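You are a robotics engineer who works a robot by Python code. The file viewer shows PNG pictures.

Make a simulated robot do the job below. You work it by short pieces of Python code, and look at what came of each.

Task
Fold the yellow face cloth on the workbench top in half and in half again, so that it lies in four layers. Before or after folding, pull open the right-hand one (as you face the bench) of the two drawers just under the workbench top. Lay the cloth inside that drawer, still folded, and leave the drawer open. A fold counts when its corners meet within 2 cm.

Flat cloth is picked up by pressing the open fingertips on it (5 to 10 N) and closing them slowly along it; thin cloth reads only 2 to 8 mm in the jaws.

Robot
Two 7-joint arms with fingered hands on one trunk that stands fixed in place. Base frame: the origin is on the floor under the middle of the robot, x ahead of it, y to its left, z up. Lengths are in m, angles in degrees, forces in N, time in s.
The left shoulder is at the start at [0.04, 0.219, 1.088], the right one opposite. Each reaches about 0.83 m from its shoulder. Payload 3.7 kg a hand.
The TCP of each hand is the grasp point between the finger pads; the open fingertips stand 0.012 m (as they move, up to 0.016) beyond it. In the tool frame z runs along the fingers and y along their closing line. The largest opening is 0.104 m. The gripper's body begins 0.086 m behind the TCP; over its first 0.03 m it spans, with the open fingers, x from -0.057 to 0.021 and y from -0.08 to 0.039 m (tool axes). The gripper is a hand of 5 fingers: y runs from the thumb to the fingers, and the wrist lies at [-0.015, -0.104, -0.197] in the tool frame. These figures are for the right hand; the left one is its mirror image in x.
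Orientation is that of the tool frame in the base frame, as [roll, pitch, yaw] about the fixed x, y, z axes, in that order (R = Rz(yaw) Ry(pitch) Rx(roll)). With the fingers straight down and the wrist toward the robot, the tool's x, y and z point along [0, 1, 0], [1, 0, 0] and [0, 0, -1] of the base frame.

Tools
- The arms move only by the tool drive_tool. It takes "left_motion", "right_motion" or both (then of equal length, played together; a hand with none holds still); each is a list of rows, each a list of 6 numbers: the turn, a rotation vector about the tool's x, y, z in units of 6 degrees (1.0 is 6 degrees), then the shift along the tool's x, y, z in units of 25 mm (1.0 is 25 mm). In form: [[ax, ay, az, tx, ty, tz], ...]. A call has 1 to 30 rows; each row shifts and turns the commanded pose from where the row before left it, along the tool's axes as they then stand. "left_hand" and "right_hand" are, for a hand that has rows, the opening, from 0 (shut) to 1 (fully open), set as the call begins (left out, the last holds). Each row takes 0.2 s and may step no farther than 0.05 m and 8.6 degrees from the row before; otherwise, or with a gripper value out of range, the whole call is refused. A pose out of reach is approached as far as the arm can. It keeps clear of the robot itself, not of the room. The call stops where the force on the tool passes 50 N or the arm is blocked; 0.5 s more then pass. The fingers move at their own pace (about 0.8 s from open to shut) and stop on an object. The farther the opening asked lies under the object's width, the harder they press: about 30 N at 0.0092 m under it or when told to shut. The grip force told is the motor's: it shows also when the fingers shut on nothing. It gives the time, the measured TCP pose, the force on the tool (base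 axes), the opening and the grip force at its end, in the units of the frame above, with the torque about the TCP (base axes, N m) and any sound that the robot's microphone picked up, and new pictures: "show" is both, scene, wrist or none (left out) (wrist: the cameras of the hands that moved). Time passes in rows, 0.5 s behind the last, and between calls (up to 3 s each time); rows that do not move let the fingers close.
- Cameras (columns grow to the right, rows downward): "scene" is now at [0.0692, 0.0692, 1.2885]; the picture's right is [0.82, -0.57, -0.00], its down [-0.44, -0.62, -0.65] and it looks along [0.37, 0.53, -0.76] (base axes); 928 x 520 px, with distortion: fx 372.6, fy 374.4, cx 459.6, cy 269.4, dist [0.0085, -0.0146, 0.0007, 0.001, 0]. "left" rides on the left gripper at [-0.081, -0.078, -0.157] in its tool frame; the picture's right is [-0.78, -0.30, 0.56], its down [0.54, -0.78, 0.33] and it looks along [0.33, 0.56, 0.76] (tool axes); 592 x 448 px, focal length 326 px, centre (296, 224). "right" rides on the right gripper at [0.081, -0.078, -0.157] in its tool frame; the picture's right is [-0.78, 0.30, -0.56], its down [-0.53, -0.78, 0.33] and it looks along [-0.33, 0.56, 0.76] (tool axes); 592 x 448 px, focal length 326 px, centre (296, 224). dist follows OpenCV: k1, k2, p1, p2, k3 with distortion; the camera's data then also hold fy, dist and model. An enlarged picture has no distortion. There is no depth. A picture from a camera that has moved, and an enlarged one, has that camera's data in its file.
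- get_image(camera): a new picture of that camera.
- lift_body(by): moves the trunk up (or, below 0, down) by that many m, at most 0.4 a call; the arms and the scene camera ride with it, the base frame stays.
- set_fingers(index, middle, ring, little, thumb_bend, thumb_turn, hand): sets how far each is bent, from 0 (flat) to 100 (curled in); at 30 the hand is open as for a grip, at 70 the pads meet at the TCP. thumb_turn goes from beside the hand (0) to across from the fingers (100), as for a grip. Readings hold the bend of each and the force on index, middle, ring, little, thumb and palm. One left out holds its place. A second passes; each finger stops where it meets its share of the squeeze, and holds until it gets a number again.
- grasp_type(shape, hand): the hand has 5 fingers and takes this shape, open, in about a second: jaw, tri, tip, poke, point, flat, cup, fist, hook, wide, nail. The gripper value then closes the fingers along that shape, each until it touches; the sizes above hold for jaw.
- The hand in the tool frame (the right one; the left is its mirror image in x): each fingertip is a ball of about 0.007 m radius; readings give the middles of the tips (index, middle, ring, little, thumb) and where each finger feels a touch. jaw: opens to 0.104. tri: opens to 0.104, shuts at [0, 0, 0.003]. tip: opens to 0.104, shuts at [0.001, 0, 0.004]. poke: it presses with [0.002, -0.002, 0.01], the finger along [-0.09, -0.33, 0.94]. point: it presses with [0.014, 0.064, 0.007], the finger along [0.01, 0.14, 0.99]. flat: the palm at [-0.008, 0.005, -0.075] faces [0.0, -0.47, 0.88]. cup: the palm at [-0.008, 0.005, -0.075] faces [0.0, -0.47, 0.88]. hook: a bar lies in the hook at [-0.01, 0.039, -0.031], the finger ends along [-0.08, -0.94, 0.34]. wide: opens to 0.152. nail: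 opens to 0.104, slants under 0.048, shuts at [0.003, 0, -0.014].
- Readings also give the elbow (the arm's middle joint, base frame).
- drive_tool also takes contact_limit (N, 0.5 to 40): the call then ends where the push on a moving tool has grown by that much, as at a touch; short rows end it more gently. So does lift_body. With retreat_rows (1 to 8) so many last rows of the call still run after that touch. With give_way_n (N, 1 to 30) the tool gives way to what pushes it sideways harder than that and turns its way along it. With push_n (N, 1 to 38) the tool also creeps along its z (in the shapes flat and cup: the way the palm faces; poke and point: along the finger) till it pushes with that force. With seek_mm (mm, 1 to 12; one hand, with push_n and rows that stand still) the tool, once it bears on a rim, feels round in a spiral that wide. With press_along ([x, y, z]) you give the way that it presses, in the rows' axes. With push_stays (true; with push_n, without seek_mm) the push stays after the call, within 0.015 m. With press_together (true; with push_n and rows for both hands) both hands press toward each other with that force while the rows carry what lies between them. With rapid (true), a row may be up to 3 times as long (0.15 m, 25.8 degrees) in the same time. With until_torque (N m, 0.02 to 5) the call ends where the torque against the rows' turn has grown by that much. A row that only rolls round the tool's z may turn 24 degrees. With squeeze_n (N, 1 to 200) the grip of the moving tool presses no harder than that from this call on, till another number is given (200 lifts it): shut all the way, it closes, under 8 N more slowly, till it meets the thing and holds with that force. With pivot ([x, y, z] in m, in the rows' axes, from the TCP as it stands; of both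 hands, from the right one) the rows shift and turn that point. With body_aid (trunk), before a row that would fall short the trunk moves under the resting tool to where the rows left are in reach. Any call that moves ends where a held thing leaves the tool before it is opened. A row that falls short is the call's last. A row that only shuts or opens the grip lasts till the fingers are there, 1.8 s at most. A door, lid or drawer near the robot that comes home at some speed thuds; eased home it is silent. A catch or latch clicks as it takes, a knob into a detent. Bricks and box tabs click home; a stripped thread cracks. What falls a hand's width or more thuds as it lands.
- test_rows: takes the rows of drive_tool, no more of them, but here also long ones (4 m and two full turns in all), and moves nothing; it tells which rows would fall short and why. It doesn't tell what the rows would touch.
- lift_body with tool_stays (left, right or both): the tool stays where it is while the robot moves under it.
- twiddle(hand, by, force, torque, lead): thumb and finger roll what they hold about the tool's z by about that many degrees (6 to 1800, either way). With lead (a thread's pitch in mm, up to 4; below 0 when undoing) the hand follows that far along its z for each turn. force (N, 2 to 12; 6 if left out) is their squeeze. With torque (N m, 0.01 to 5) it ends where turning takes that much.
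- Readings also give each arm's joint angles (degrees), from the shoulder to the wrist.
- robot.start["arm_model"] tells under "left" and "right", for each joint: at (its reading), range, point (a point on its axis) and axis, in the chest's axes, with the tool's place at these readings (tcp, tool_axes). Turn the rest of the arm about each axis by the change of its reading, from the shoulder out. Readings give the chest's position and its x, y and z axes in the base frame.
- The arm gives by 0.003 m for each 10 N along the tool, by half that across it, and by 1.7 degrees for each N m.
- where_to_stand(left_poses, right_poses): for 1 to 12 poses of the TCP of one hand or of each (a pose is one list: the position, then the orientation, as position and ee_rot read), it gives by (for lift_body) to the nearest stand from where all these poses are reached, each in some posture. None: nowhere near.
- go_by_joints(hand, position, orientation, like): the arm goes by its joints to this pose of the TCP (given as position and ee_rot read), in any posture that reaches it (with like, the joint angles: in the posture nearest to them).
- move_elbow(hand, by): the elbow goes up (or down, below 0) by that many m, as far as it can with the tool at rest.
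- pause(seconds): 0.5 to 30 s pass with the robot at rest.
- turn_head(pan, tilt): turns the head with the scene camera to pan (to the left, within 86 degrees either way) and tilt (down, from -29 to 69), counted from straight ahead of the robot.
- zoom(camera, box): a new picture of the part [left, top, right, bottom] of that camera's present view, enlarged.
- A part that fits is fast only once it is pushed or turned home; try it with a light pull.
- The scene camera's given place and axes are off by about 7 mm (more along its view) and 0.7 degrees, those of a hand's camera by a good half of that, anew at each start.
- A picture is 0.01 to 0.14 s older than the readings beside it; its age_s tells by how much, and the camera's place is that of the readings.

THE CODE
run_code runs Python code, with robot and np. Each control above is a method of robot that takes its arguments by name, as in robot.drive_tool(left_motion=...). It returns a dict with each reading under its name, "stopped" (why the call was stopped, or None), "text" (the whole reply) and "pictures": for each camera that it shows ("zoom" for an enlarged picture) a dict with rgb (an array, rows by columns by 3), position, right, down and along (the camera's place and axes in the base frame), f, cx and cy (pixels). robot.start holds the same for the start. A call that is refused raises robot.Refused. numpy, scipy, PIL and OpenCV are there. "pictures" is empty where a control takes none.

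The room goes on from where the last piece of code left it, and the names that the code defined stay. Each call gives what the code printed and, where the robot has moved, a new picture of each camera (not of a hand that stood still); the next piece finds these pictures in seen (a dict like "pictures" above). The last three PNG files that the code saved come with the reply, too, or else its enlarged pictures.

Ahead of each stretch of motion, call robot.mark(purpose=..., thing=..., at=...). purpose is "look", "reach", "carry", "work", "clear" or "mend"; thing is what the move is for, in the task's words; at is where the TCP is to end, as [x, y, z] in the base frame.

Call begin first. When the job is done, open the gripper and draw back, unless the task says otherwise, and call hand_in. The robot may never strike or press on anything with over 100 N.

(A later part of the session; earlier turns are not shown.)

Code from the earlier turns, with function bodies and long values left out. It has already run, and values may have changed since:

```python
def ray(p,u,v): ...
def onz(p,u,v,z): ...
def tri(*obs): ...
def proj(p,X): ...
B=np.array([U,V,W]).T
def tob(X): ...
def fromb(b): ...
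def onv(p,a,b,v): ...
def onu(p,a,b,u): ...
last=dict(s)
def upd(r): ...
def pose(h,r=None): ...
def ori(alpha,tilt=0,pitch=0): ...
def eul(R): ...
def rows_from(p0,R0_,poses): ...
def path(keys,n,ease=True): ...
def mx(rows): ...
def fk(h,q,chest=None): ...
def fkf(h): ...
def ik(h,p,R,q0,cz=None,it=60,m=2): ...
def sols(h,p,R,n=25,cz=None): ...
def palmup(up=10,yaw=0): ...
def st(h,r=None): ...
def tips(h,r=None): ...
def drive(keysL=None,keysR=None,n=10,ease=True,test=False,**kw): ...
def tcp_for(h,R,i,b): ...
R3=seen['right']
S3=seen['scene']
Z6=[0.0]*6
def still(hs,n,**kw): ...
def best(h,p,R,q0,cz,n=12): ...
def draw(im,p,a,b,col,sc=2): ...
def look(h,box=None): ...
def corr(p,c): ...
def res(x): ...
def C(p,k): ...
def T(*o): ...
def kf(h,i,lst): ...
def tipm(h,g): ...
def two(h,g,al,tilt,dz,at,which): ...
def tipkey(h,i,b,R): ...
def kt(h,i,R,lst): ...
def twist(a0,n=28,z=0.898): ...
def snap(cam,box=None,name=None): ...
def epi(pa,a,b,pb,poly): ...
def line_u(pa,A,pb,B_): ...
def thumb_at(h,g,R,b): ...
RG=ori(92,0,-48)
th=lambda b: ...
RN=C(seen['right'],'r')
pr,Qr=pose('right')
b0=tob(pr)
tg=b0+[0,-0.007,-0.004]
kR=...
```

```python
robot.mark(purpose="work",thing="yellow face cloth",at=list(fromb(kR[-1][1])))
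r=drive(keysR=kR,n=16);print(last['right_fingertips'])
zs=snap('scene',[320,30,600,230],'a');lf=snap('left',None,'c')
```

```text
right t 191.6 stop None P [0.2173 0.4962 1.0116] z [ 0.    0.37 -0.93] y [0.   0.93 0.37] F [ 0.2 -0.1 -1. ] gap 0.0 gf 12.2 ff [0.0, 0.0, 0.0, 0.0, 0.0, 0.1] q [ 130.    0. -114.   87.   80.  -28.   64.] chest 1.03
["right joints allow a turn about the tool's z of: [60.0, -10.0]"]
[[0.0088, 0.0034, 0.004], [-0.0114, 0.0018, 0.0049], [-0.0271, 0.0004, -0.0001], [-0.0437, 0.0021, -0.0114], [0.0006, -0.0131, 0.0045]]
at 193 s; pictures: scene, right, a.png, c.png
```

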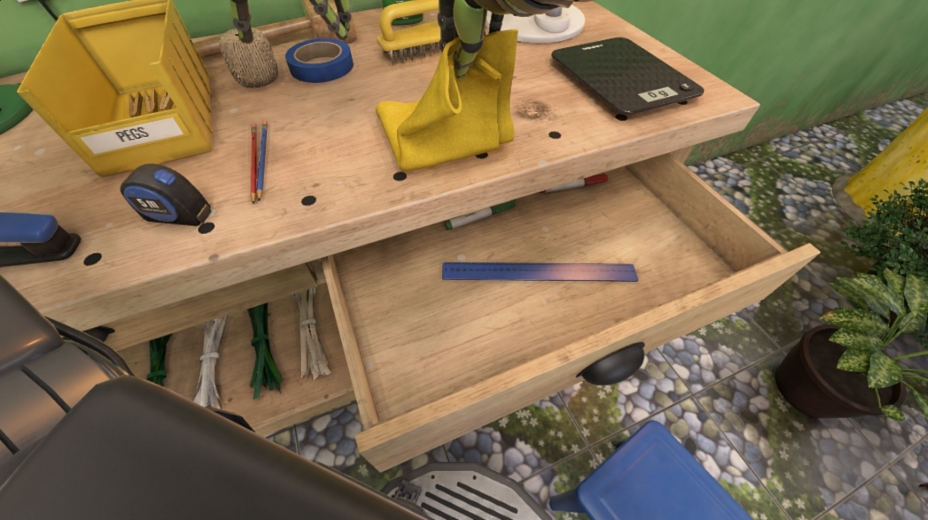

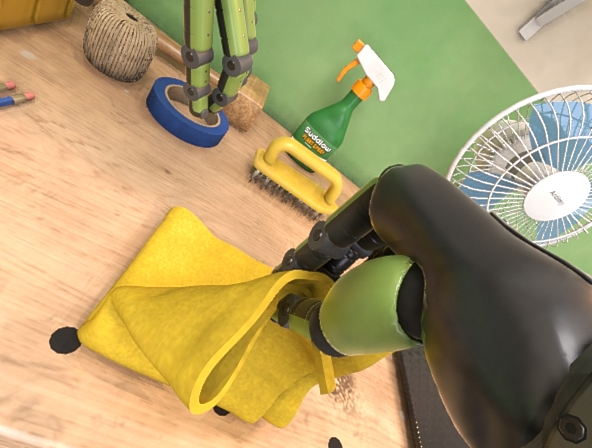

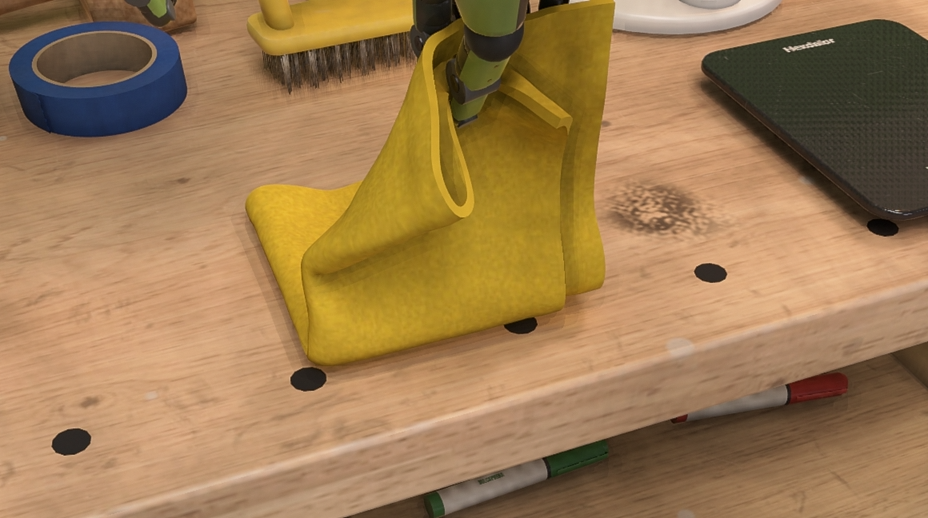

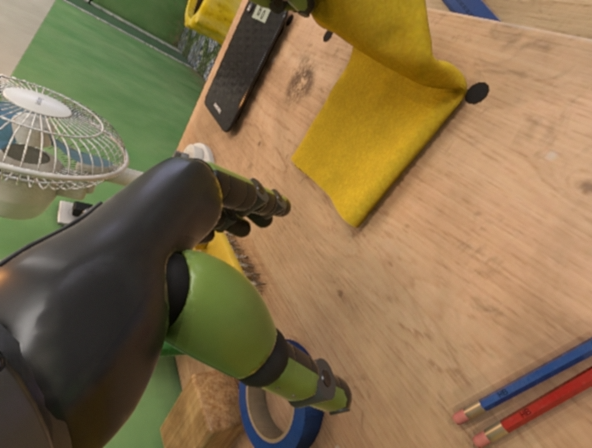

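```python
RP=C(seen['right'],'r')
print('far tube',T((zs,255,190),(lf,355,226),(RP,178,208)),'far right',tob(onz(lf,292,160,0.888)))
print('fold left',T((zs,312,360),(RP,79,335)),'fold right B',tob(onz(zs,566,303,0.886)),'T',tob(onz(zs,604,282,0.888)))
print('ear tip',T((zs,463,216),(RP,198,411)),'kink',T((zs,303,258),(RP,113,292)),'B corner',T((zs,570,123),(RP,328,393)))
print('tube side',[tob(onz(lf,*q,0.886))[:2] for q in ((360,222),(410,165),(460,105))],'right side',[tob(onz(lf,*q,0.888))[:2] for q in ((320,108),(350,55))])
```

```text
far tube (array([0.1435, 0.6297, 0.8977]), [0.004, 0.0048, 0.001]) far right [0.2883 0.6309 0.888 ]
fold left (array([0.1341, 0.4866, 0.8879]), [0.0001, 0.0001]) fold right B [0.2762 0.4817 0.886 ] T [0.3026 0.4881 0.888 ]
ear tip (array([0.1912, 0.4291, 0.9854]), [0.0017, 0.0017]) kink (array([0.1367, 0.4871, 0.9453]), [0.0005, 0.0005]) B corner (array([0.2512, 0.4533, 0.9999]), [0.0016, 0.0016])
tube side [array([0.1447, 0.6247]), array([0.1373, 0.5555]), array([0.1328, 0.4959])] right side [array([0.2927, 0.5598]), array([0.2943, 0.4941])]
at 193 s; pictures: none, as the robot has not moved
```

```python
kR=[(0.45,(0.218,0.555,0.985),ori(72,0,-20)),(1,(0.222,0.592,0.932),ori(62,0,-20))]
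drive(keysR=kR,n=10,test=True)
kR2=[(0.45,(0.218,0.555,0.985),ori(76,0,-20)),(1,(0.222,0.592,0.932),ori(70,0,-22))]
drive(keysR=kR2,n=10,test=True)
```

```text
every row is in reach
right fingertips at the last pose, as now bent (base frame): [[0.577, 0.271, 0.928], [0.582, 0.253, 0.927], [0.583, 0.236, 0.931], [0.585, 0.22, 0.943], [0.564, 0.26, 0.923]]
every row is in reach
right fingertips at the last pose, as now bent (base frame): [[0.575, 0.271, 0.928], [0.583, 0.254, 0.927], [0.586, 0.238, 0.931], [0.591, 0.222, 0.943], [0.565, 0.259, 0.922]]
at 195 s; pictures: scene
```

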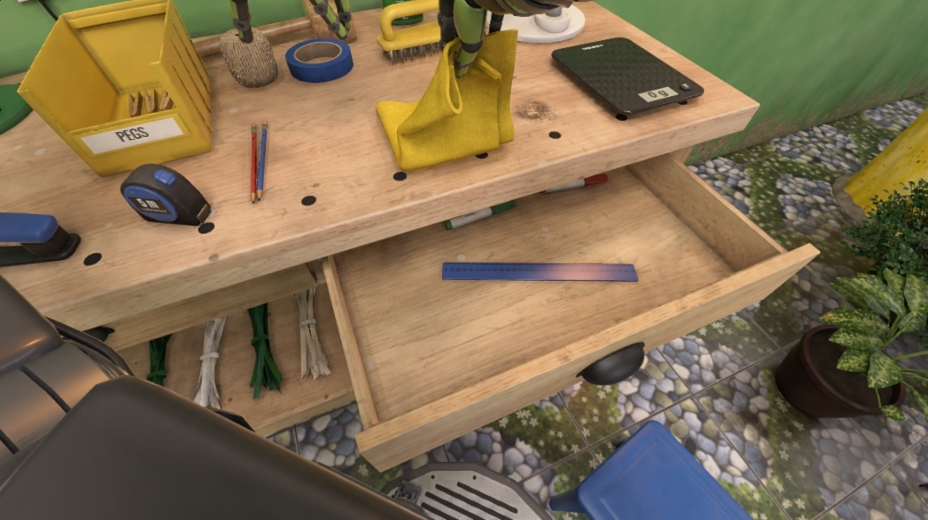

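```python
kR=[(0.45,(0.218,0.555,0.985),ori(74,0,-20)),(1,(0.222,0.592,0.932),ori(66,0,-20))]
robot.mark(purpose="work",thing="yellow face cloth",at=list(fromb(kR[-1][1])))
r=drive(keysR=kR,n=10)
zs=snap('scene',[320,30,600,230],'a');lf=snap('left',[200,0,520,260],'c')
```

```text
right t 198.1 stop None P [0.2222 0.5924 0.9318] z [ 0.14  0.31 -0.94] y [0.38 0.86 0.34] F [-0.6 -0.8 -0.2] gap 0.0 gf 12.3 ff [0.0, 0.0, 0.1, 0.0, 0.0, 0.0] q [101. -20. -95.  54.  52. -59.  69.] chest 1.0298
["right joints allow a turn about the tool's z of: [0.0, -60.0]"]
at 199 s; pictures: scene, right, a.png, c.png
```

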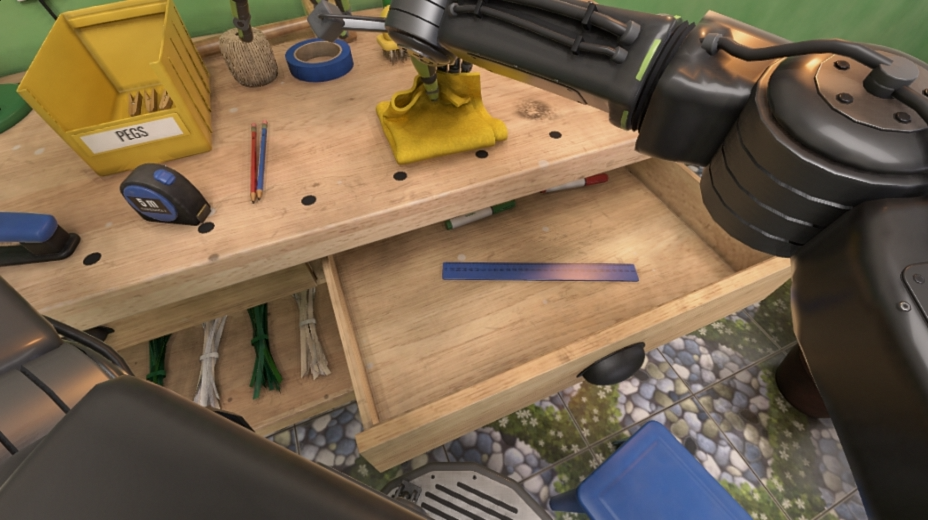

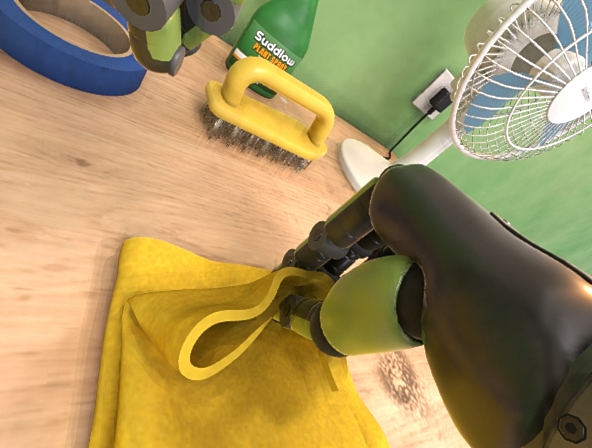

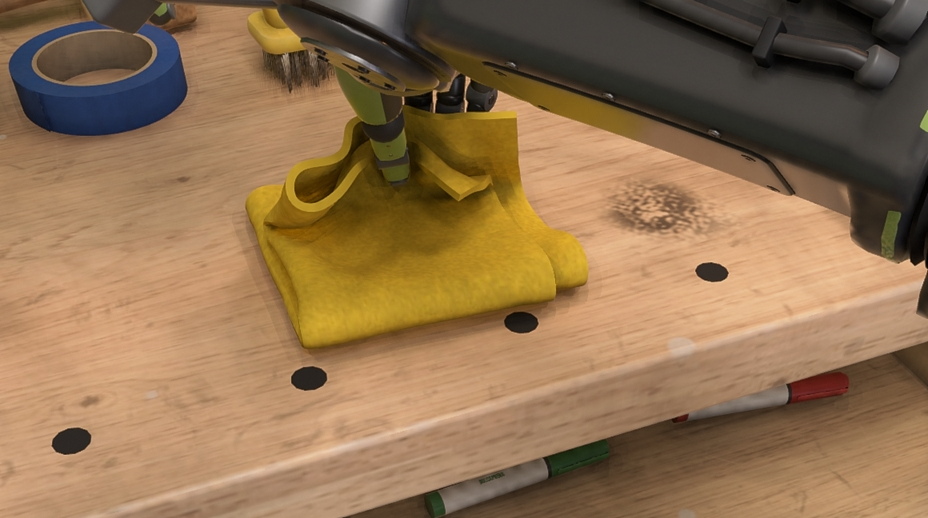

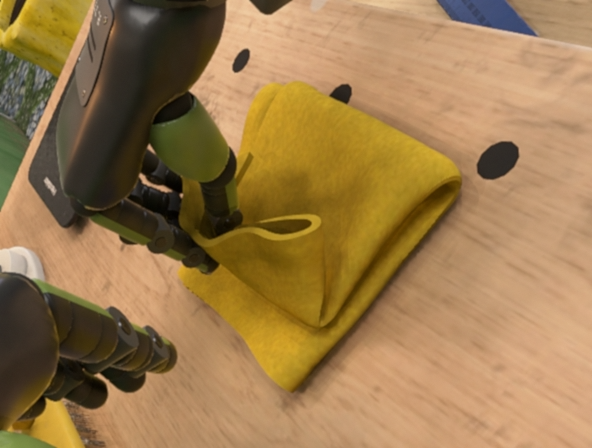

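```python
RQ=C(seen['right'],'r')
ap=T((zs,303,338),(lf,461,178));kk=T((zs,265,225),(lf,320,326),(RQ,130,297));tp=T((zs,305,210),(lf,320,220),(RQ,192,377));ft=T((zs,256,190),(lf,291,390),(RQ,125,240))
print('apex',ap,'\nkink',kk,'\ntip',tp,'\nfar tube',ft)
print('top len',np.linalg.norm(kk[0]-ap[0]),np.linalg.norm(tp[0]-kk[0]),'bottom len',np.linalg.norm(ft[0]-ap[0]))
print('far right',tob(onz(lf,179,274,0.888)),'apex B right',T((zs,554,290),(lf,297,82)),'apex T right',T((zs,586,272),(lf,265,86)))
print('B corner',T((zs,459,197),(lf,251,155),(RQ,336,389)),'T corner',onz(zs,517,113,0.94)@B,[onz(zs,517,113,z_)@B for z_ in (0.92,0.93)])
print(tips('right'))
```

```text
apex (array([0.1328, 0.4977, 0.8931]), [0.0006, 0.0006]) 
kink (array([0.14  , 0.5902, 0.9028]), [0.0015, 0.0014, 0.0026]) 
tip (array([0.1539, 0.5465, 0.9319]), [0.0007, 0.0009, 0.0015]) 
far tube (array([0.14  , 0.6281, 0.8975]), [0.0072, 0.0036, 0.0041])
top len 0.09338833515994881 0.05440102546630814 bottom len 0.1306752349229468
far right [0.2891 0.63   0.888 ] apex B right (array([0.2704, 0.4851, 0.8955]), [0.0023, 0.0023]) apex T right (array([0.2948, 0.494 , 0.8962]), [0.0037, 0.0037])
B corner (array([0.2357, 0.5378, 0.9252]), [0.0005, 0.0015, 0.0019]) T corner [0.2889 0.5802 0.94  ] [array([0.3068, 0.6167, 0.92  ]), array([0.2979, 0.5984, 0.93  ])]
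[[0.216  0.6002 0.9292]
 [0.234  0.5908 0.9279]
 [0.2471 0.5817 0.9321]
 [0.2613 0.5729 0.9434]
 [0.2175 0.5829 0.9239]]
at 199 s; pictures: none, as the robot has not moved
```

```python
Re=ori(82,0,-20)
robot.mark(purpose="work",thing="yellow face cloth",at=list(fromb((0.219,0.603,0.921))))
r=drive(keysR=[(1,(0.219,0.603,0.921),Re)],n=5)
robot.mark(purpose="clear",thing="yellow face cloth",at=list(fromb((0.219,0.622,0.93))))
r=drive(keysR=[(1,(0.219,0.622,0.929),ori(86,0,-27))],n=5,right_hand=0.45);print(tips('right'))
zs=snap('scene',[320,30,600,230],'a');lf=snap('left',[200,0,520,260],'c')
```

```text
right t 200.9 stop None P [0.219  0.6035 0.9185] z [ 0.05  0.34 -0.94] y [0.13 0.93 0.34] F [ 0.1  0.1 -0.1] gap 0.0 gf 11.8 ff [0.0, 0.0, 0.0, 0.1, 0.0, 0.0] q [ 97. -16. -92.  54.  58. -46.  50.] chest 1.0287
["right joints allow a turn about the tool's z of: [20.0, -40.0]"]
right t 202.4 stop None P [0.2177 0.6206 0.9293] z [ 0.03  0.45 -0.89] y [0.07 0.89 0.45] F [0.7 0.4 0. ] gap 0.0464 gf 0.0 ff [0.1, 0.0, 0.0, 0.0, 0.0, 0.0] q [ 95. -16. -92.  53.  52. -37.  50.] chest 1.0287
["right joints allow a turn about the tool's z of: [30.0, -10.0]"]
[[0.2135 0.6508 0.9397]
 [0.2298 0.6481 0.9398]
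 [0.2477 0.6452 0.9436]
 [0.2613 0.6424 0.9545]
 [0.216  0.5938 0.9122]]
at 203 s; pictures: scene, right, a.png, c.png
```

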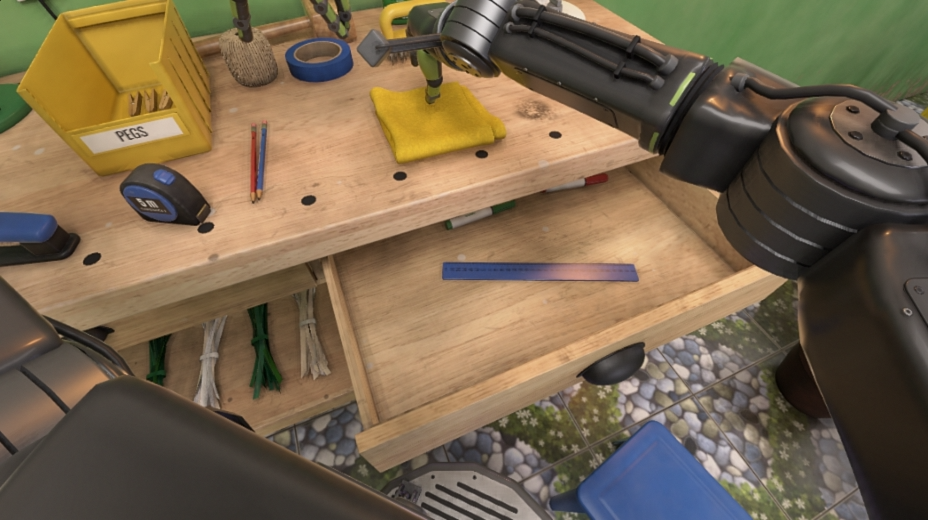

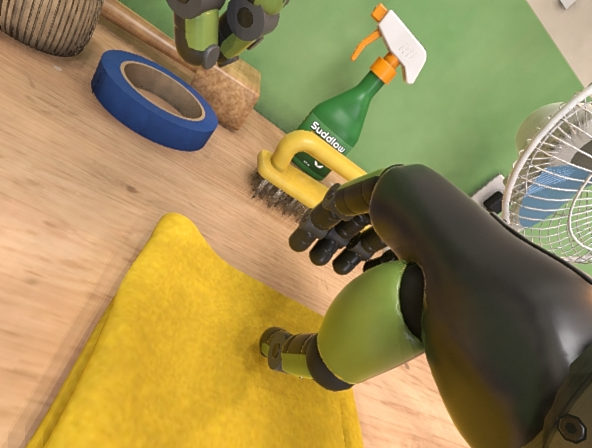

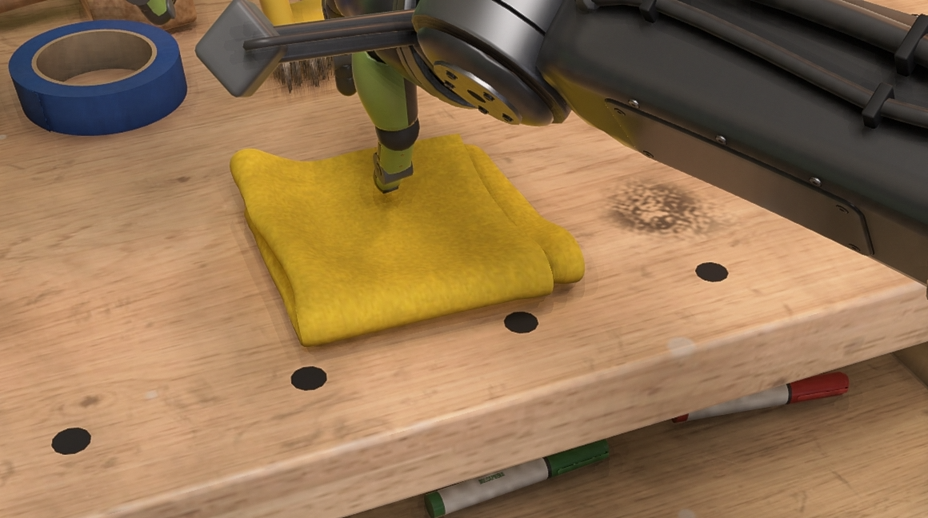

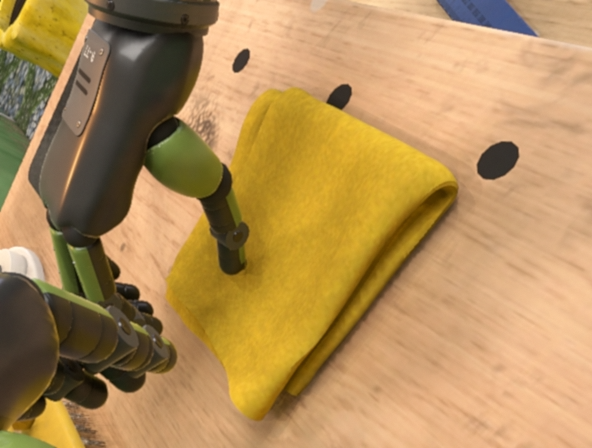

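```python
pr,Qr=pose('right');b0=tob(pr)
kR=[(0.25,b0+[0.005,-0.012,0.04],Qr),(1,(0.39,0.47,0.975),ori(135,0,-35))]
drive(keysR=kR,n=14,test=True)
robot.mark(purpose="clear",thing="yellow face cloth",at=list(fromb(kR[-1][1])))
r=drive(keysR=kR,n=14)
zs=snap('scene',[355,65,525,175],'a');lf=snap('left',[250,20,480,250],'c')
```

```text
every row is in reach
right fingertips at the last pose, as now bent (base frame): [[0.603, 0.085, 0.992], [0.62, 0.084, 0.991], [0.637, 0.083, 0.995], [0.651, 0.077, 1.006], [0.609, 0.032, 0.956]]
right t 209.0 stop None P [0.391  0.4714 0.9762] z [-0.41  0.4  -0.82] y [-0.58  0.58  0.57] F [ 0.6  0.1 -0.1] gap 0.0464 gf 0.0 ff [0.0, 0.0, 0.1, 0.0, 0.1, 0.0] q [ 84.   7. -54.  37. 123. -74. -68.] chest 1.0347
["right joints allow a turn about the tool's z of: [160.0, -10.0]"]
at 210 s; pictures: scene, right, a.png, c.png
```

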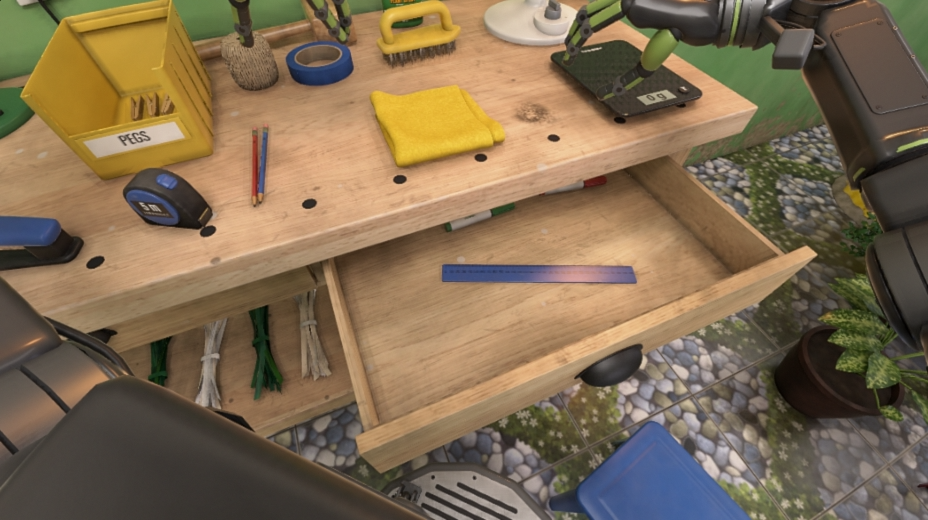

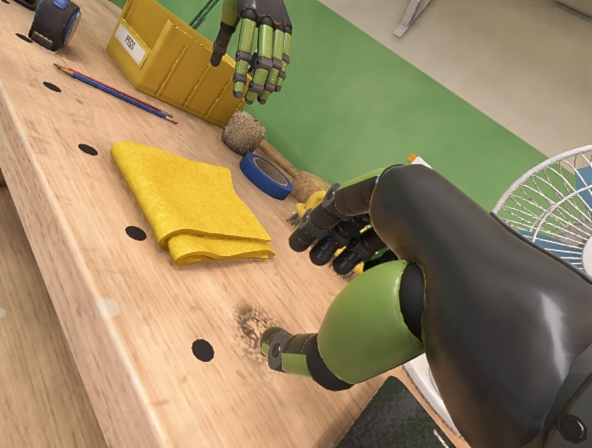

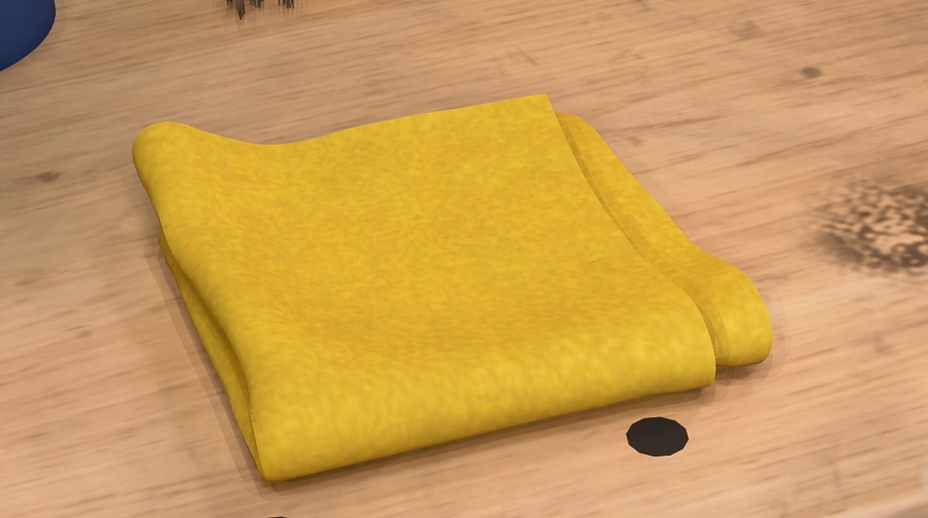

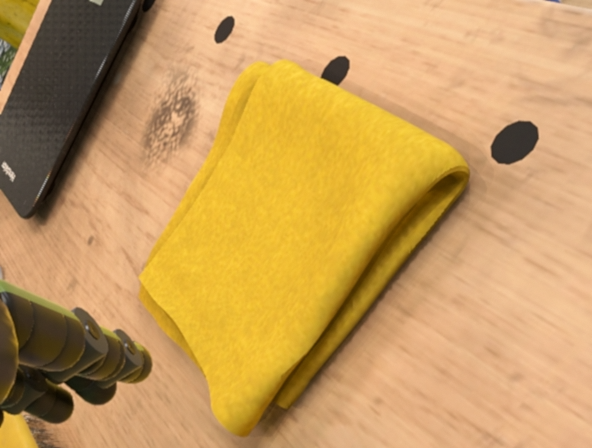

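```python
rz=snap('right',[160,195,290,285],'b');rz3=snap('right',[235,222,290,268],'d');zs3=snap('scene',[435,72,495,108],'e')
```

```text
at 213 s; pictures: b.png, d.png, e.png
```

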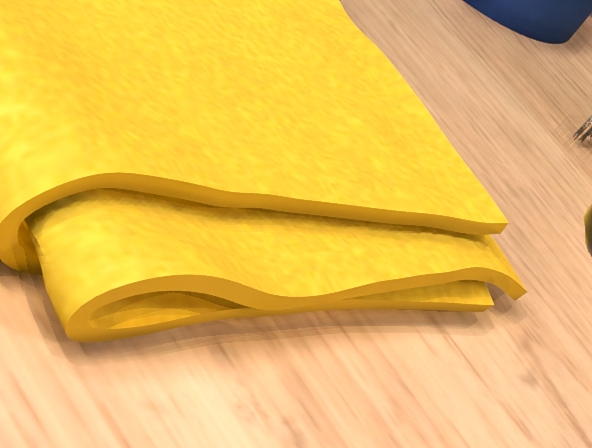

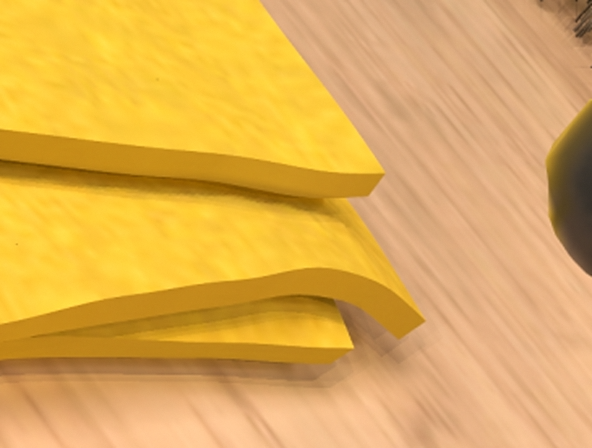

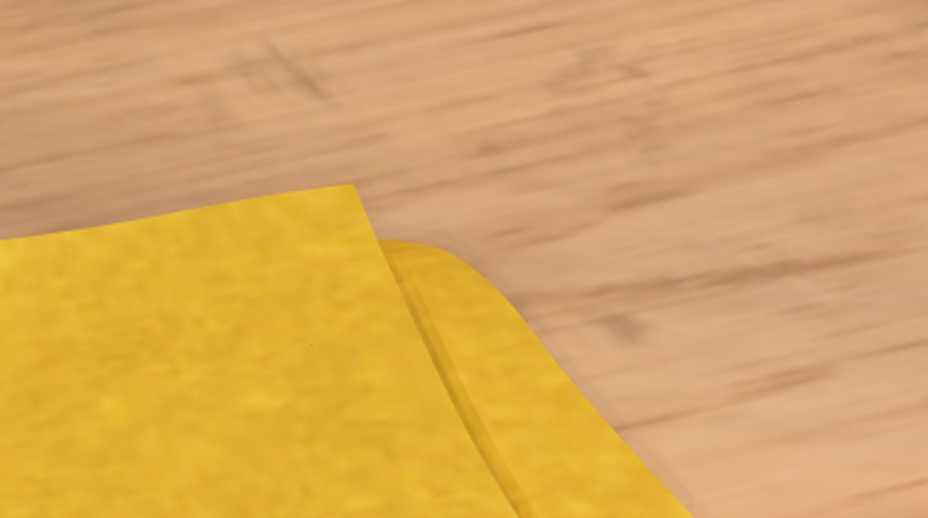

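```python
Bb=T((zs3,354,184),(rz3,384,174),(lf,140,277));print('Bb',Bb)
Tb=T((rz3,424,321),(lf,139,297));print('Tb',Tb,[onz(rz3,424,321,z_)@B for z_ in (0.885,0.889)])
print('Ta',[onz(rz3,353,349,z_)@B for z_ in (0.885,0.887)], onz(rz3,335,364,0.882)@B)
print('tube top end',T((zs,150,126),(lf,240,437)),'tube low end',tob(onz(lf,287,408,0.882)),tob(onz(lf,278,402,0.89)))
print('apex left',T((zs,262,470),(lf,469,175)))
print('T loop',T((zs,771,340),(rz,68,325)),'B loop',T((zs,714,365),(rz,0,245)))
```

```text
Bb (array([0.278 , 0.635 , 0.9039]), [0.0009, 0.0005, 0.0008])
Tb (array([0.2891, 0.6503, 0.888 ]), [0.0, 0.0]) [array([0.2864, 0.6562, 0.885 ]), array([0.29  , 0.6483, 0.889 ])]
Ta [array([0.2906, 0.6361, 0.885 ]), array([0.2923, 0.6323, 0.887 ])] [0.2903 0.6355 0.882 ]
tube top end (array([0.1421, 0.6528, 0.9077]), [0.0055, 0.0055]) tube low end [0.1421 0.6312 0.882 ] [0.1428 0.6297 0.89  ]
apex left (array([0.1332, 0.5017, 0.8889]), [0.0002, 0.0002])
T loop (array([0.2938, 0.4953, 0.891 ]), [0.0021, 0.0021]) B loop (array([0.2729, 0.4918, 0.8902]), [0.002, 0.002])
at 213 s; pictures: none, as the robot has not moved
```

```python
pl,Ql=pose('left')
for a0,c0 in ((115,(0.218,0.56)),(100,(0.212,0.558)),(90,(0.208,0.558))):
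    c0=np.array(c0);c1=np.array([0.20,0.396+(0.633-c0[1])])
    pre=path([(0,pl,Ql),(0.75,fromb((*c0,0.95)),ori(a0-4,0,0)),(1,fromb((*c0,0.908)),ori(a0,0,0))],12,ease=False)
    tw=path([(0,fromb((*c0,0.908)),ori(a0,0,0)),(0.4,fromb((0.205,0.54,0.908)),ori(a0-85,0,0)),(0.8,fromb((0.20,0.51,0.908)),ori(a0-168,0,0)),(1,fromb((*c1,0.908)),ori(a0-180,0,0))],16,ease=False)
    print(a0,robot.test_rows(left_motion=rows_from(pl,Ql,pre+tw))['text'])
```

```text
115 left hand would fall short: row 9, 10, 11, 12 (row 9: joint 1, 2 at its end (1 is at the shoulder); short by 0.003 m and 4.0 degrees; another posture of the arm reaches the last pose; with body_aid the robot looks for a place from which the rows are in reach)
left fingertips at the last pose, as now bent (base frame): [[0.448, 0.138, 0.904], [0.463, 0.13, 0.903], [0.479, 0.123, 0.907], [0.494, 0.121, 0.926], [0.492, 0.245, 0.906]]
100 every row is in reach
left fingertips at the last pose, as now bent (base frame): [[0.437, 0.147, 0.904], [0.449, 0.136, 0.903], [0.463, 0.125, 0.907], [0.477, 0.119, 0.926], [0.507, 0.24, 0.906]]
90 every row is in reach
left fingertips at the last pose, as now bent (base frame): [[0.43, 0.154, 0.905], [0.44, 0.141, 0.903], [0.452, 0.128, 0.907], [0.464, 0.12, 0.926], [0.515, 0.233, 0.906]]
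at 216 s; pictures: scene
```

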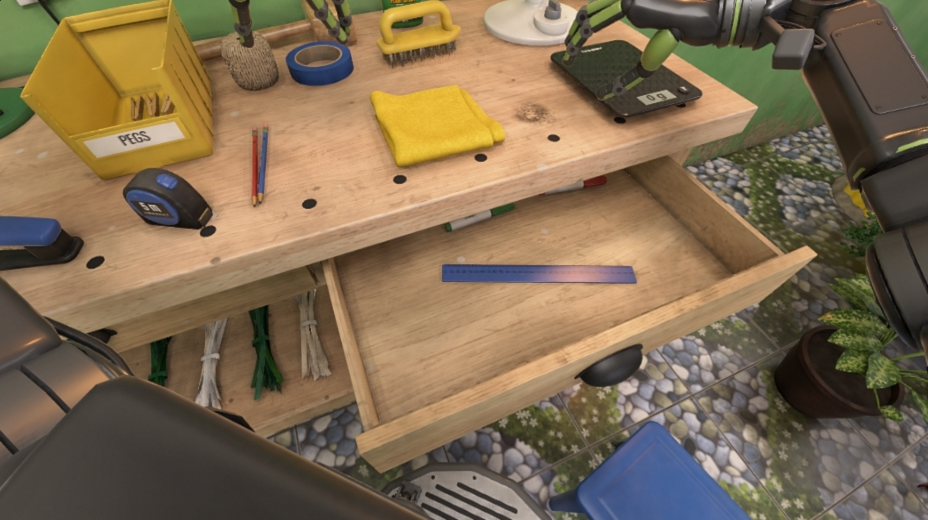

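```python
SE=C(seen['scene'],'s')
ZF=0.722
print('ruler',[tob(onz(SE,*q,ZF))[:2] for q in ((443,265),(443,281),(635,267),(636,283))])
print('ruler tri',[T((C(S3,'s'),*a),(C(R3,'r'),*b)) for a,b in (((443,282),(134,185)),((443,298),(117,159)))])
print('inner left floor',[tob(onz(SE,*q,ZF))[:2] for q in ((338,290),(360,355))],'front top',onv(SE,375,428,0.203),onv(SE,600,335,0.203),'side top',tob(onz(SE,378,425,0.82)))
pr,Qr=pose('right')
def chain(h,segs):
    p,Q=pose(h);out=[]
    for b,R,n in segs:
        out+=path([(0,p,Q),(1,fromb(b),R)],n,False);p,Q=out[-1]
    return rows_from(*pose(h),out)
segs=[((0.34,0.31,0.95),ori(108,0,-44),4),((0.24,0.41,0.88),ori(92,0,-48),5),((0.18,0.41,0.88),ori(92,0,-48),2),((0.19,0.40,1.05),ori(92,0,-25),4),((0.17,0.27,0.92),ori(92,0,-20),4),((0.14,0.35,0.765),ori(90,0,-22),4)]
print(robot.test_rows(right_motion=chain('right',segs))['text'])
q=np.array(last['right_joint angles']);p,Q=pr,Qr
for b,R,n in segs:
    for a,Q_ in path([(0,p,Q),(1,fromb(b),R)],8,False): q,e,P=ik('right',a,Q_,q)
    p,Q=fromb(b),R;print(b,q.round(0),round(e,3),tob(P[3]).round(2),P[5].round(2))
```

```text
ruler [array([0.1697, 0.4392]), array([0.1581, 0.4096]), array([0.4588, 0.3136]), array([0.4399, 0.2874])]
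ruler tri [(array([0.1685, 0.4389, 0.7249]), [0.0002, 0.0002]), (array([0.1569, 0.4109, 0.7223]), [0.0005, 0.0005])]
inner left floor [array([0.0001, 0.4576]), array([0.0056, 0.3386])] front top [0.0112 0.203  0.8364] [0.272  0.203  0.8284] side top [0.0131 0.2095 0.82  ]
every row is in reach
right fingertips at the last pose, as now bent (base frame): [[0.364, 0.175, 0.773], [0.375, 0.162, 0.772], [0.387, 0.149, 0.777], [0.395, 0.138, 0.788], [0.327, 0.129, 0.75]]
(0.34, 0.31, 0.95) [ 66.  54. -65. 121.  81. -21.  -0.] 0.0 [ 0.49 -0.17  0.96] [ 0.38 -0.22  1.02]
(0.24, 0.41, 0.88) [ 38.  17. -56. 119.   6. -44.  35.] 0.0 [ 0.38 -0.04  0.8 ] [ 0.32 -0.05  0.93]
(0.18, 0.41, 0.88) [ 34.   9. -59. 121.  -3. -51.  35.] 0.0 [ 0.34 -0.02  0.78] [ 0.28 -0.01  0.93]
(0.19, 0.4, 1.05) [ 72.  -7. -41. 111.  36. -97.  32.] 0.0 [0.36 0.13 0.95] [0.31 0.01 1.18]
(0.17, 0.27, 0.92) [  52.    5.  -52.  142.   31. -106.   42.] 0.003 [0.38 0.05 0.85] [ 0.21 -0.06  1.07]
(0.14, 0.35, 0.765) [ 36.   9. -73. 122.   2. -74.  42.] 0.0 [ 0.34 -0.01  0.78] [0.24 0.02 0.91]
at 218 s; pictures: scene
```

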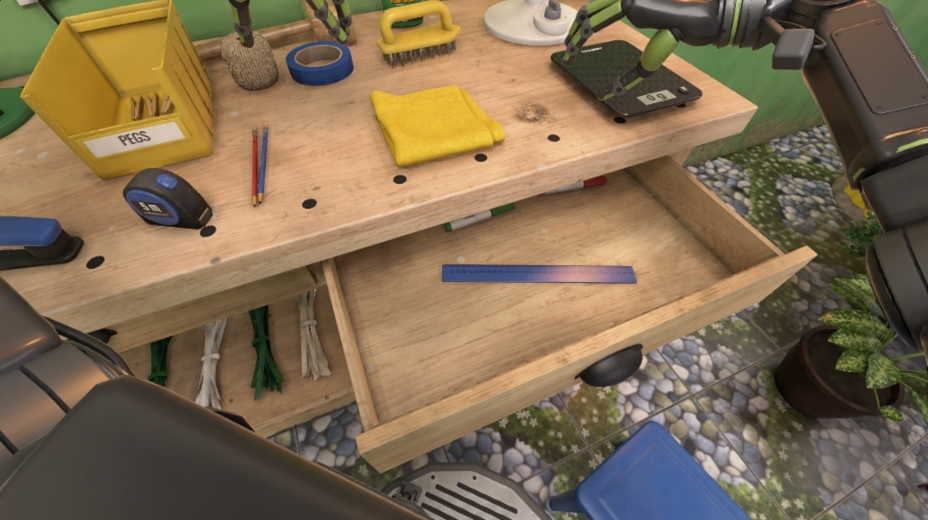

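```python
a0=96;c0=np.array([0.212,0.558]);c1=np.array([0.20,0.471])
pl,Ql=pose('left');pr,Qr=pose('right')
pre=path([(0,pl,Ql),(0.8,fromb((*c0,0.955)),ori(a0-4,0,0)),(1,fromb((*c0,0.925)),ori(a0,0,0))],18,ease=False)
rl=rows_from(pl,Ql,pre)
rr=rows_from(pr,Qr,path([(0,pr,Qr),(1,fromb((0.35,0.31,0.96)),ori(110,0,-42))],11))+[Z6]*7
print(mx(rl),mx(rr))
robot.mark(purpose="reach",thing="yellow face cloth",at=list(fromb((*c0,0.905))))
r=upd(robot.set_fingers(index=46,middle=46,ring=46,little=46,thumb_bend=46,hand='left'));print(last['left_fingertips'])
r=upd(robot.drive_tool(left_motion=rl,right_motion=rr,right_hand=0.68));st('left');st('right');print(tob(last['right_elbow']))
r=still(['left'],9,push_n=4);print(tips('left'))
```

```text
(np.float64(7.5), np.float64(0.021)) (np.float64(3.0), np.float64(0.019))
[[-0.0066, 0.0429, 0.0052], [0.0112, 0.0379, 0.0034], [0.0267, 0.0387, 0.0], [0.0429, 0.0418, -0.012], [-0.0033, -0.0402, 0.0035]]
left t 224.4 stop None P [0.2132 0.5571 0.9264] z [-0.01  0.   -1.  ] y [-0.11  0.99  0.  ] F [ 0.6  0.4 -0.9] gap 0.0626 gf 0.1 ff [0.0, 0.1, 0.0, 0.0, 0.1, 0.1] q [-54. 147.  55.  96.  83. -85. 107.] chest 1.0352
right t 224.4 stop None P [0.3494 0.3101 0.9601] z [-0.22  0.63 -0.74] y [-0.25  0.7   0.67] F [ 0.8 -1.3  0.4] gap 0.0712 gf 0.1 ff [0.1, 0.0, 0.0, 0.0, 0.1, 0.0] q [ 67.  53. -62. 118.  91. -26.  -9.] chest 1.0352
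[ 0.4937 -0.1646  0.965 ]
left t 226.5 stop None P [0.2121 0.5561 0.9105] z [-0.  0. -1.] y [-0.11  0.99  0.  ] F [ 0.4  0.1 -0.2] gap 0.0626 gf 0.2 ff [0.0, 0.1, 0.0, 0.0, 0.0, 0.0] q [-55. 147.  54.  97.  82. -84. 109.] chest 1.0352
[[0.2144 0.5949 0.9072]
 [0.1969 0.5926 0.9072]
 [0.1814 0.5918 0.9107]
 [0.165  0.5931 0.9227]
 [0.2196 0.5165 0.9069]]
at 227 s; pictures: scene, right, left
```

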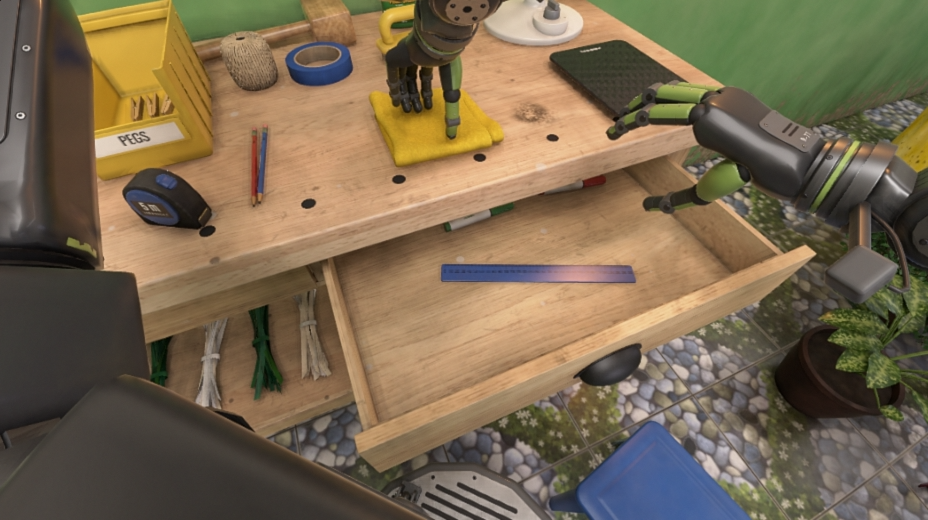

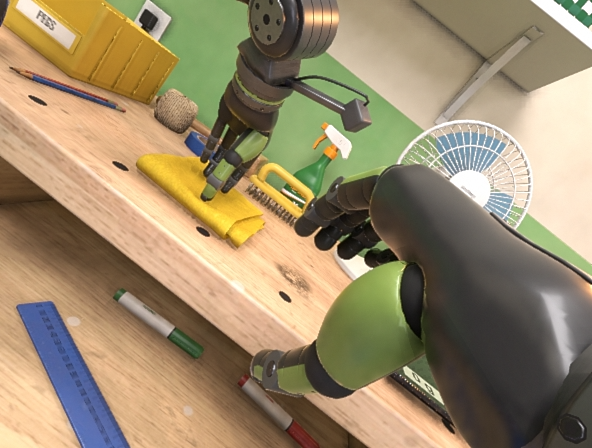

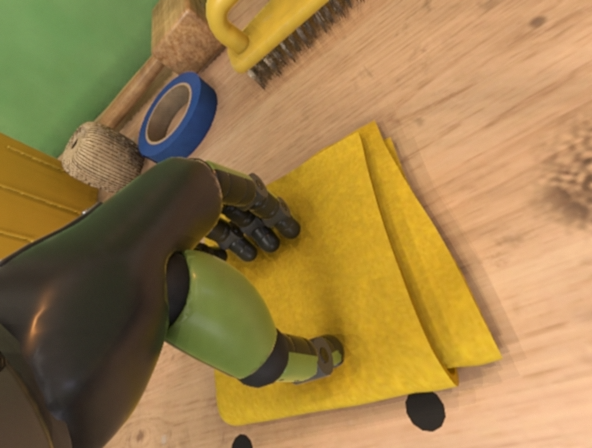

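```python
LT=C(seen['left'],'l');print([tob(onz(LT,*q,z_))[:2] for q,z_ in (((359,133),0.897),((376,122),0.888),((391,139),0.886))])
r=still(['left'],6,push_n=4);print(tips('left'))
pl,Ql=pose('left');zt=pl[2]
tw=path([(0,pl,Ql),(0.4,fromb((0.205,0.54,zt)),ori(a0-82,0,0)),(0.85,fromb((0.20,0.512,zt)),ori(a0-172,0,0)),(1,fromb((0.20,0.495,zt)),ori(a0-182,0,0))],28,ease=False)
rl=rows_from(pl,Ql,tw);print(mx(rl));tt=robot.test_rows(left_motion=rl)['text'];print(tt)
if tt.startswith('every') and last['left_ft_force'][2]>2:
    robot.mark(purpose="carry",thing="yellow face cloth",at=list(tw[-1][0]))
    r=upd(robot.drive_tool(left_motion=rl,push_n=4));st('left');print(tips('left'))
    zs=snap('scene',[360,90,560,230],'a');rz=snap('right',[50,130,260,290],'b')
```

```text
[array([0.2776, 0.6427]), array([0.2896, 0.651 ]), array([0.2929, 0.6331])]
left t 228.0 stop None P [0.2125 0.557  0.9055] z [-0.01  0.   -1.  ] y [-0.11  0.99  0.  ] F [0.6 0.1 2.7] gap 0.062 gf 0.1 ff [0.0, 0.1, 0.1, 0.1, 0.0, 0.0] q [-56. 147.  54.  97.  81. -83. 110.] chest 1.0352
[[0.2149 0.5958 0.9023]
 [0.1973 0.5935 0.9023]
 [0.1818 0.5926 0.9058]
 [0.1655 0.594  0.9179]
 [0.22   0.5174 0.9018]]
(np.float64(7.3), np.float64(0.005))
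every row is in reach
left fingertips at the last pose, as now bent (base frame): [[0.462, 0.184, 0.9], [0.475, 0.173, 0.9], [0.486, 0.161, 0.904], [0.497, 0.149, 0.916], [0.514, 0.241, 0.901]]
left t 234.1 stop None P [0.1995 0.4955 0.9037] z [ 0. -0. -1.] y [ 0.08 -1.    0.  ] F [0.6 2.5 3.7] gap 0.0614 gf 0.1 ff [0.1, 0.1, 0.1, 0.0, 0.0, 0.0] q [ -67.  146.   59.   65.  150.  -94. -108.] chest 1.0352
[[0.1968 0.4583 0.8997]
 [0.2137 0.4592 0.9007]
 [0.2303 0.4583 0.9039]
 [0.2456 0.4573 0.9158]
 [0.1922 0.534  0.9012]]
at 234 s; pictures: scene, left, a.png, b.png
```

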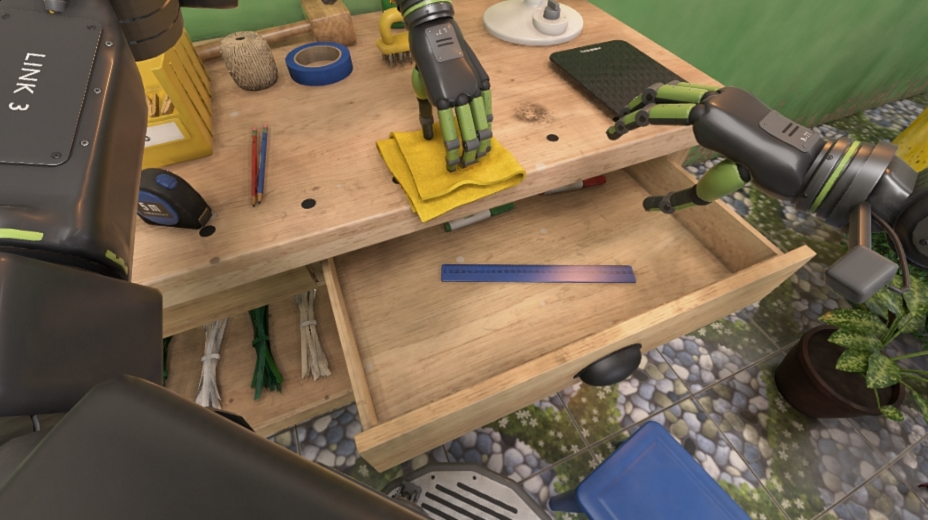

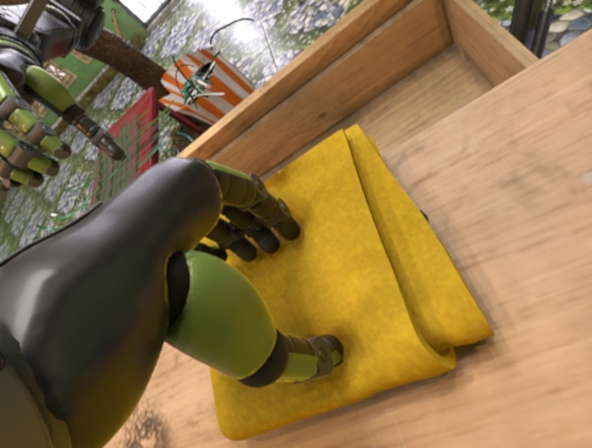

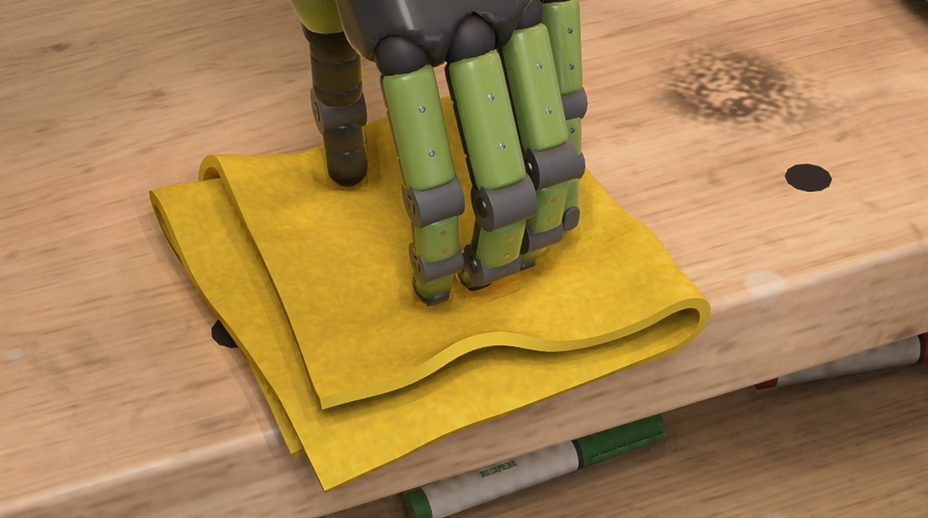

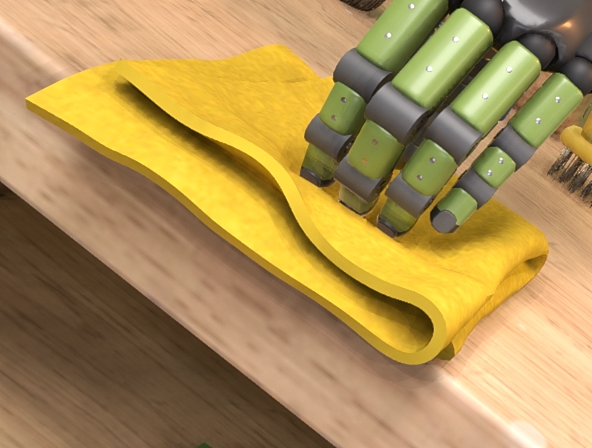

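```python
print(st('left')); print(st('right'))
ps=snap('scene',None,'s0') if False else robot.get_image(camera='scene')['pictures']['scene']
from PIL import Image
Image.fromarray(ps['rgb']).save('s0.png')
pr=robot.get_image(camera='right')['pictures']['right']
Image.fromarray(pr['rgb']).save('r0.png')
pl=robot.get_image(camera='left')['pictures']['left']
Image.fromarray(pl['rgb']).save('l0.png')
```

```text
left t 234.1 stop None P [0.1995 0.4955 0.9037] z [ 0. -0. -1.] y [ 0.08 -1.    0.  ] F [0.6 2.5 3.7] gap 0.0614 gf 0.1 ff [0.1, 0.1, 0.1, 0.0, 0.0, 0.0] q [ -67.  146.   59.   65.  150.  -94. -108.] chest 1.0352
None
right t 234.1 stop None P [0.3492 0.31   0.9602] z [-0.22  0.63 -0.74] y [-0.25  0.7   0.67] F [ 0.6 -0.   0.3] gap 0.0712 gf 0.1 ff [0.0, 0.0, 0.0, 0.1, 0.0, 0.0] q [ 67.  53. -62. 118.  91. -26.  -9.] chest 1.0352
None
at 234 s; pictures: s0.png, r0.png, l0.png
```

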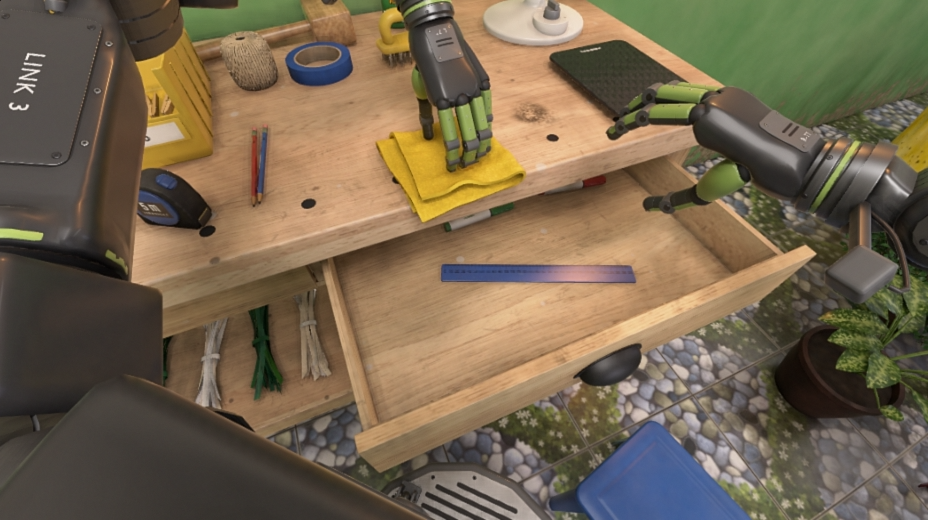

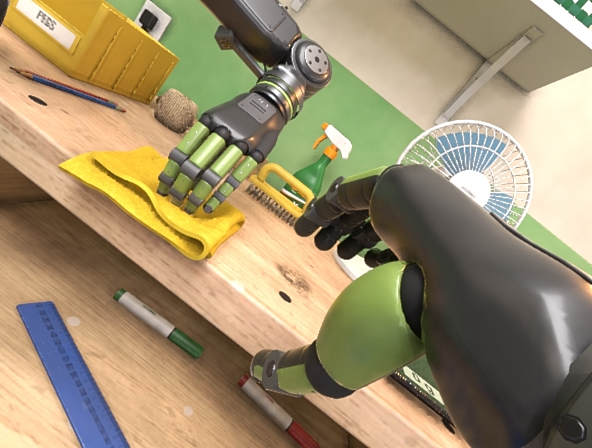

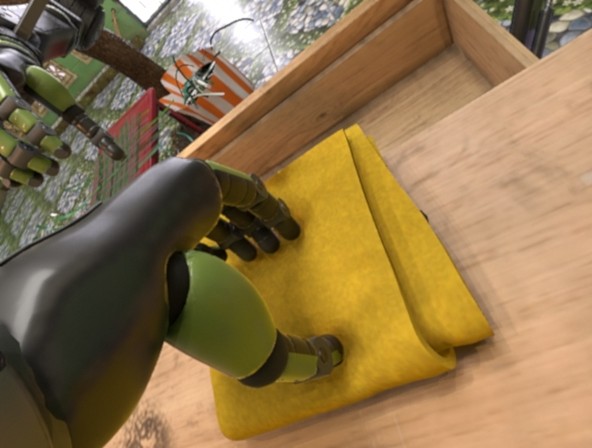

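```python
a=snap('scene',[360,110,540,235],'a')
b=snap('right',[40,120,260,286],'b')
c=snap('left',[300,100,520,266],'c')
for p in (a,b,c): print(p['rgb'].shape)
```

```text
(518, 928, 3)
(448, 592, 3)
(448, 592, 3)
at 234 s; pictures: a.png, b.png, c.png
```

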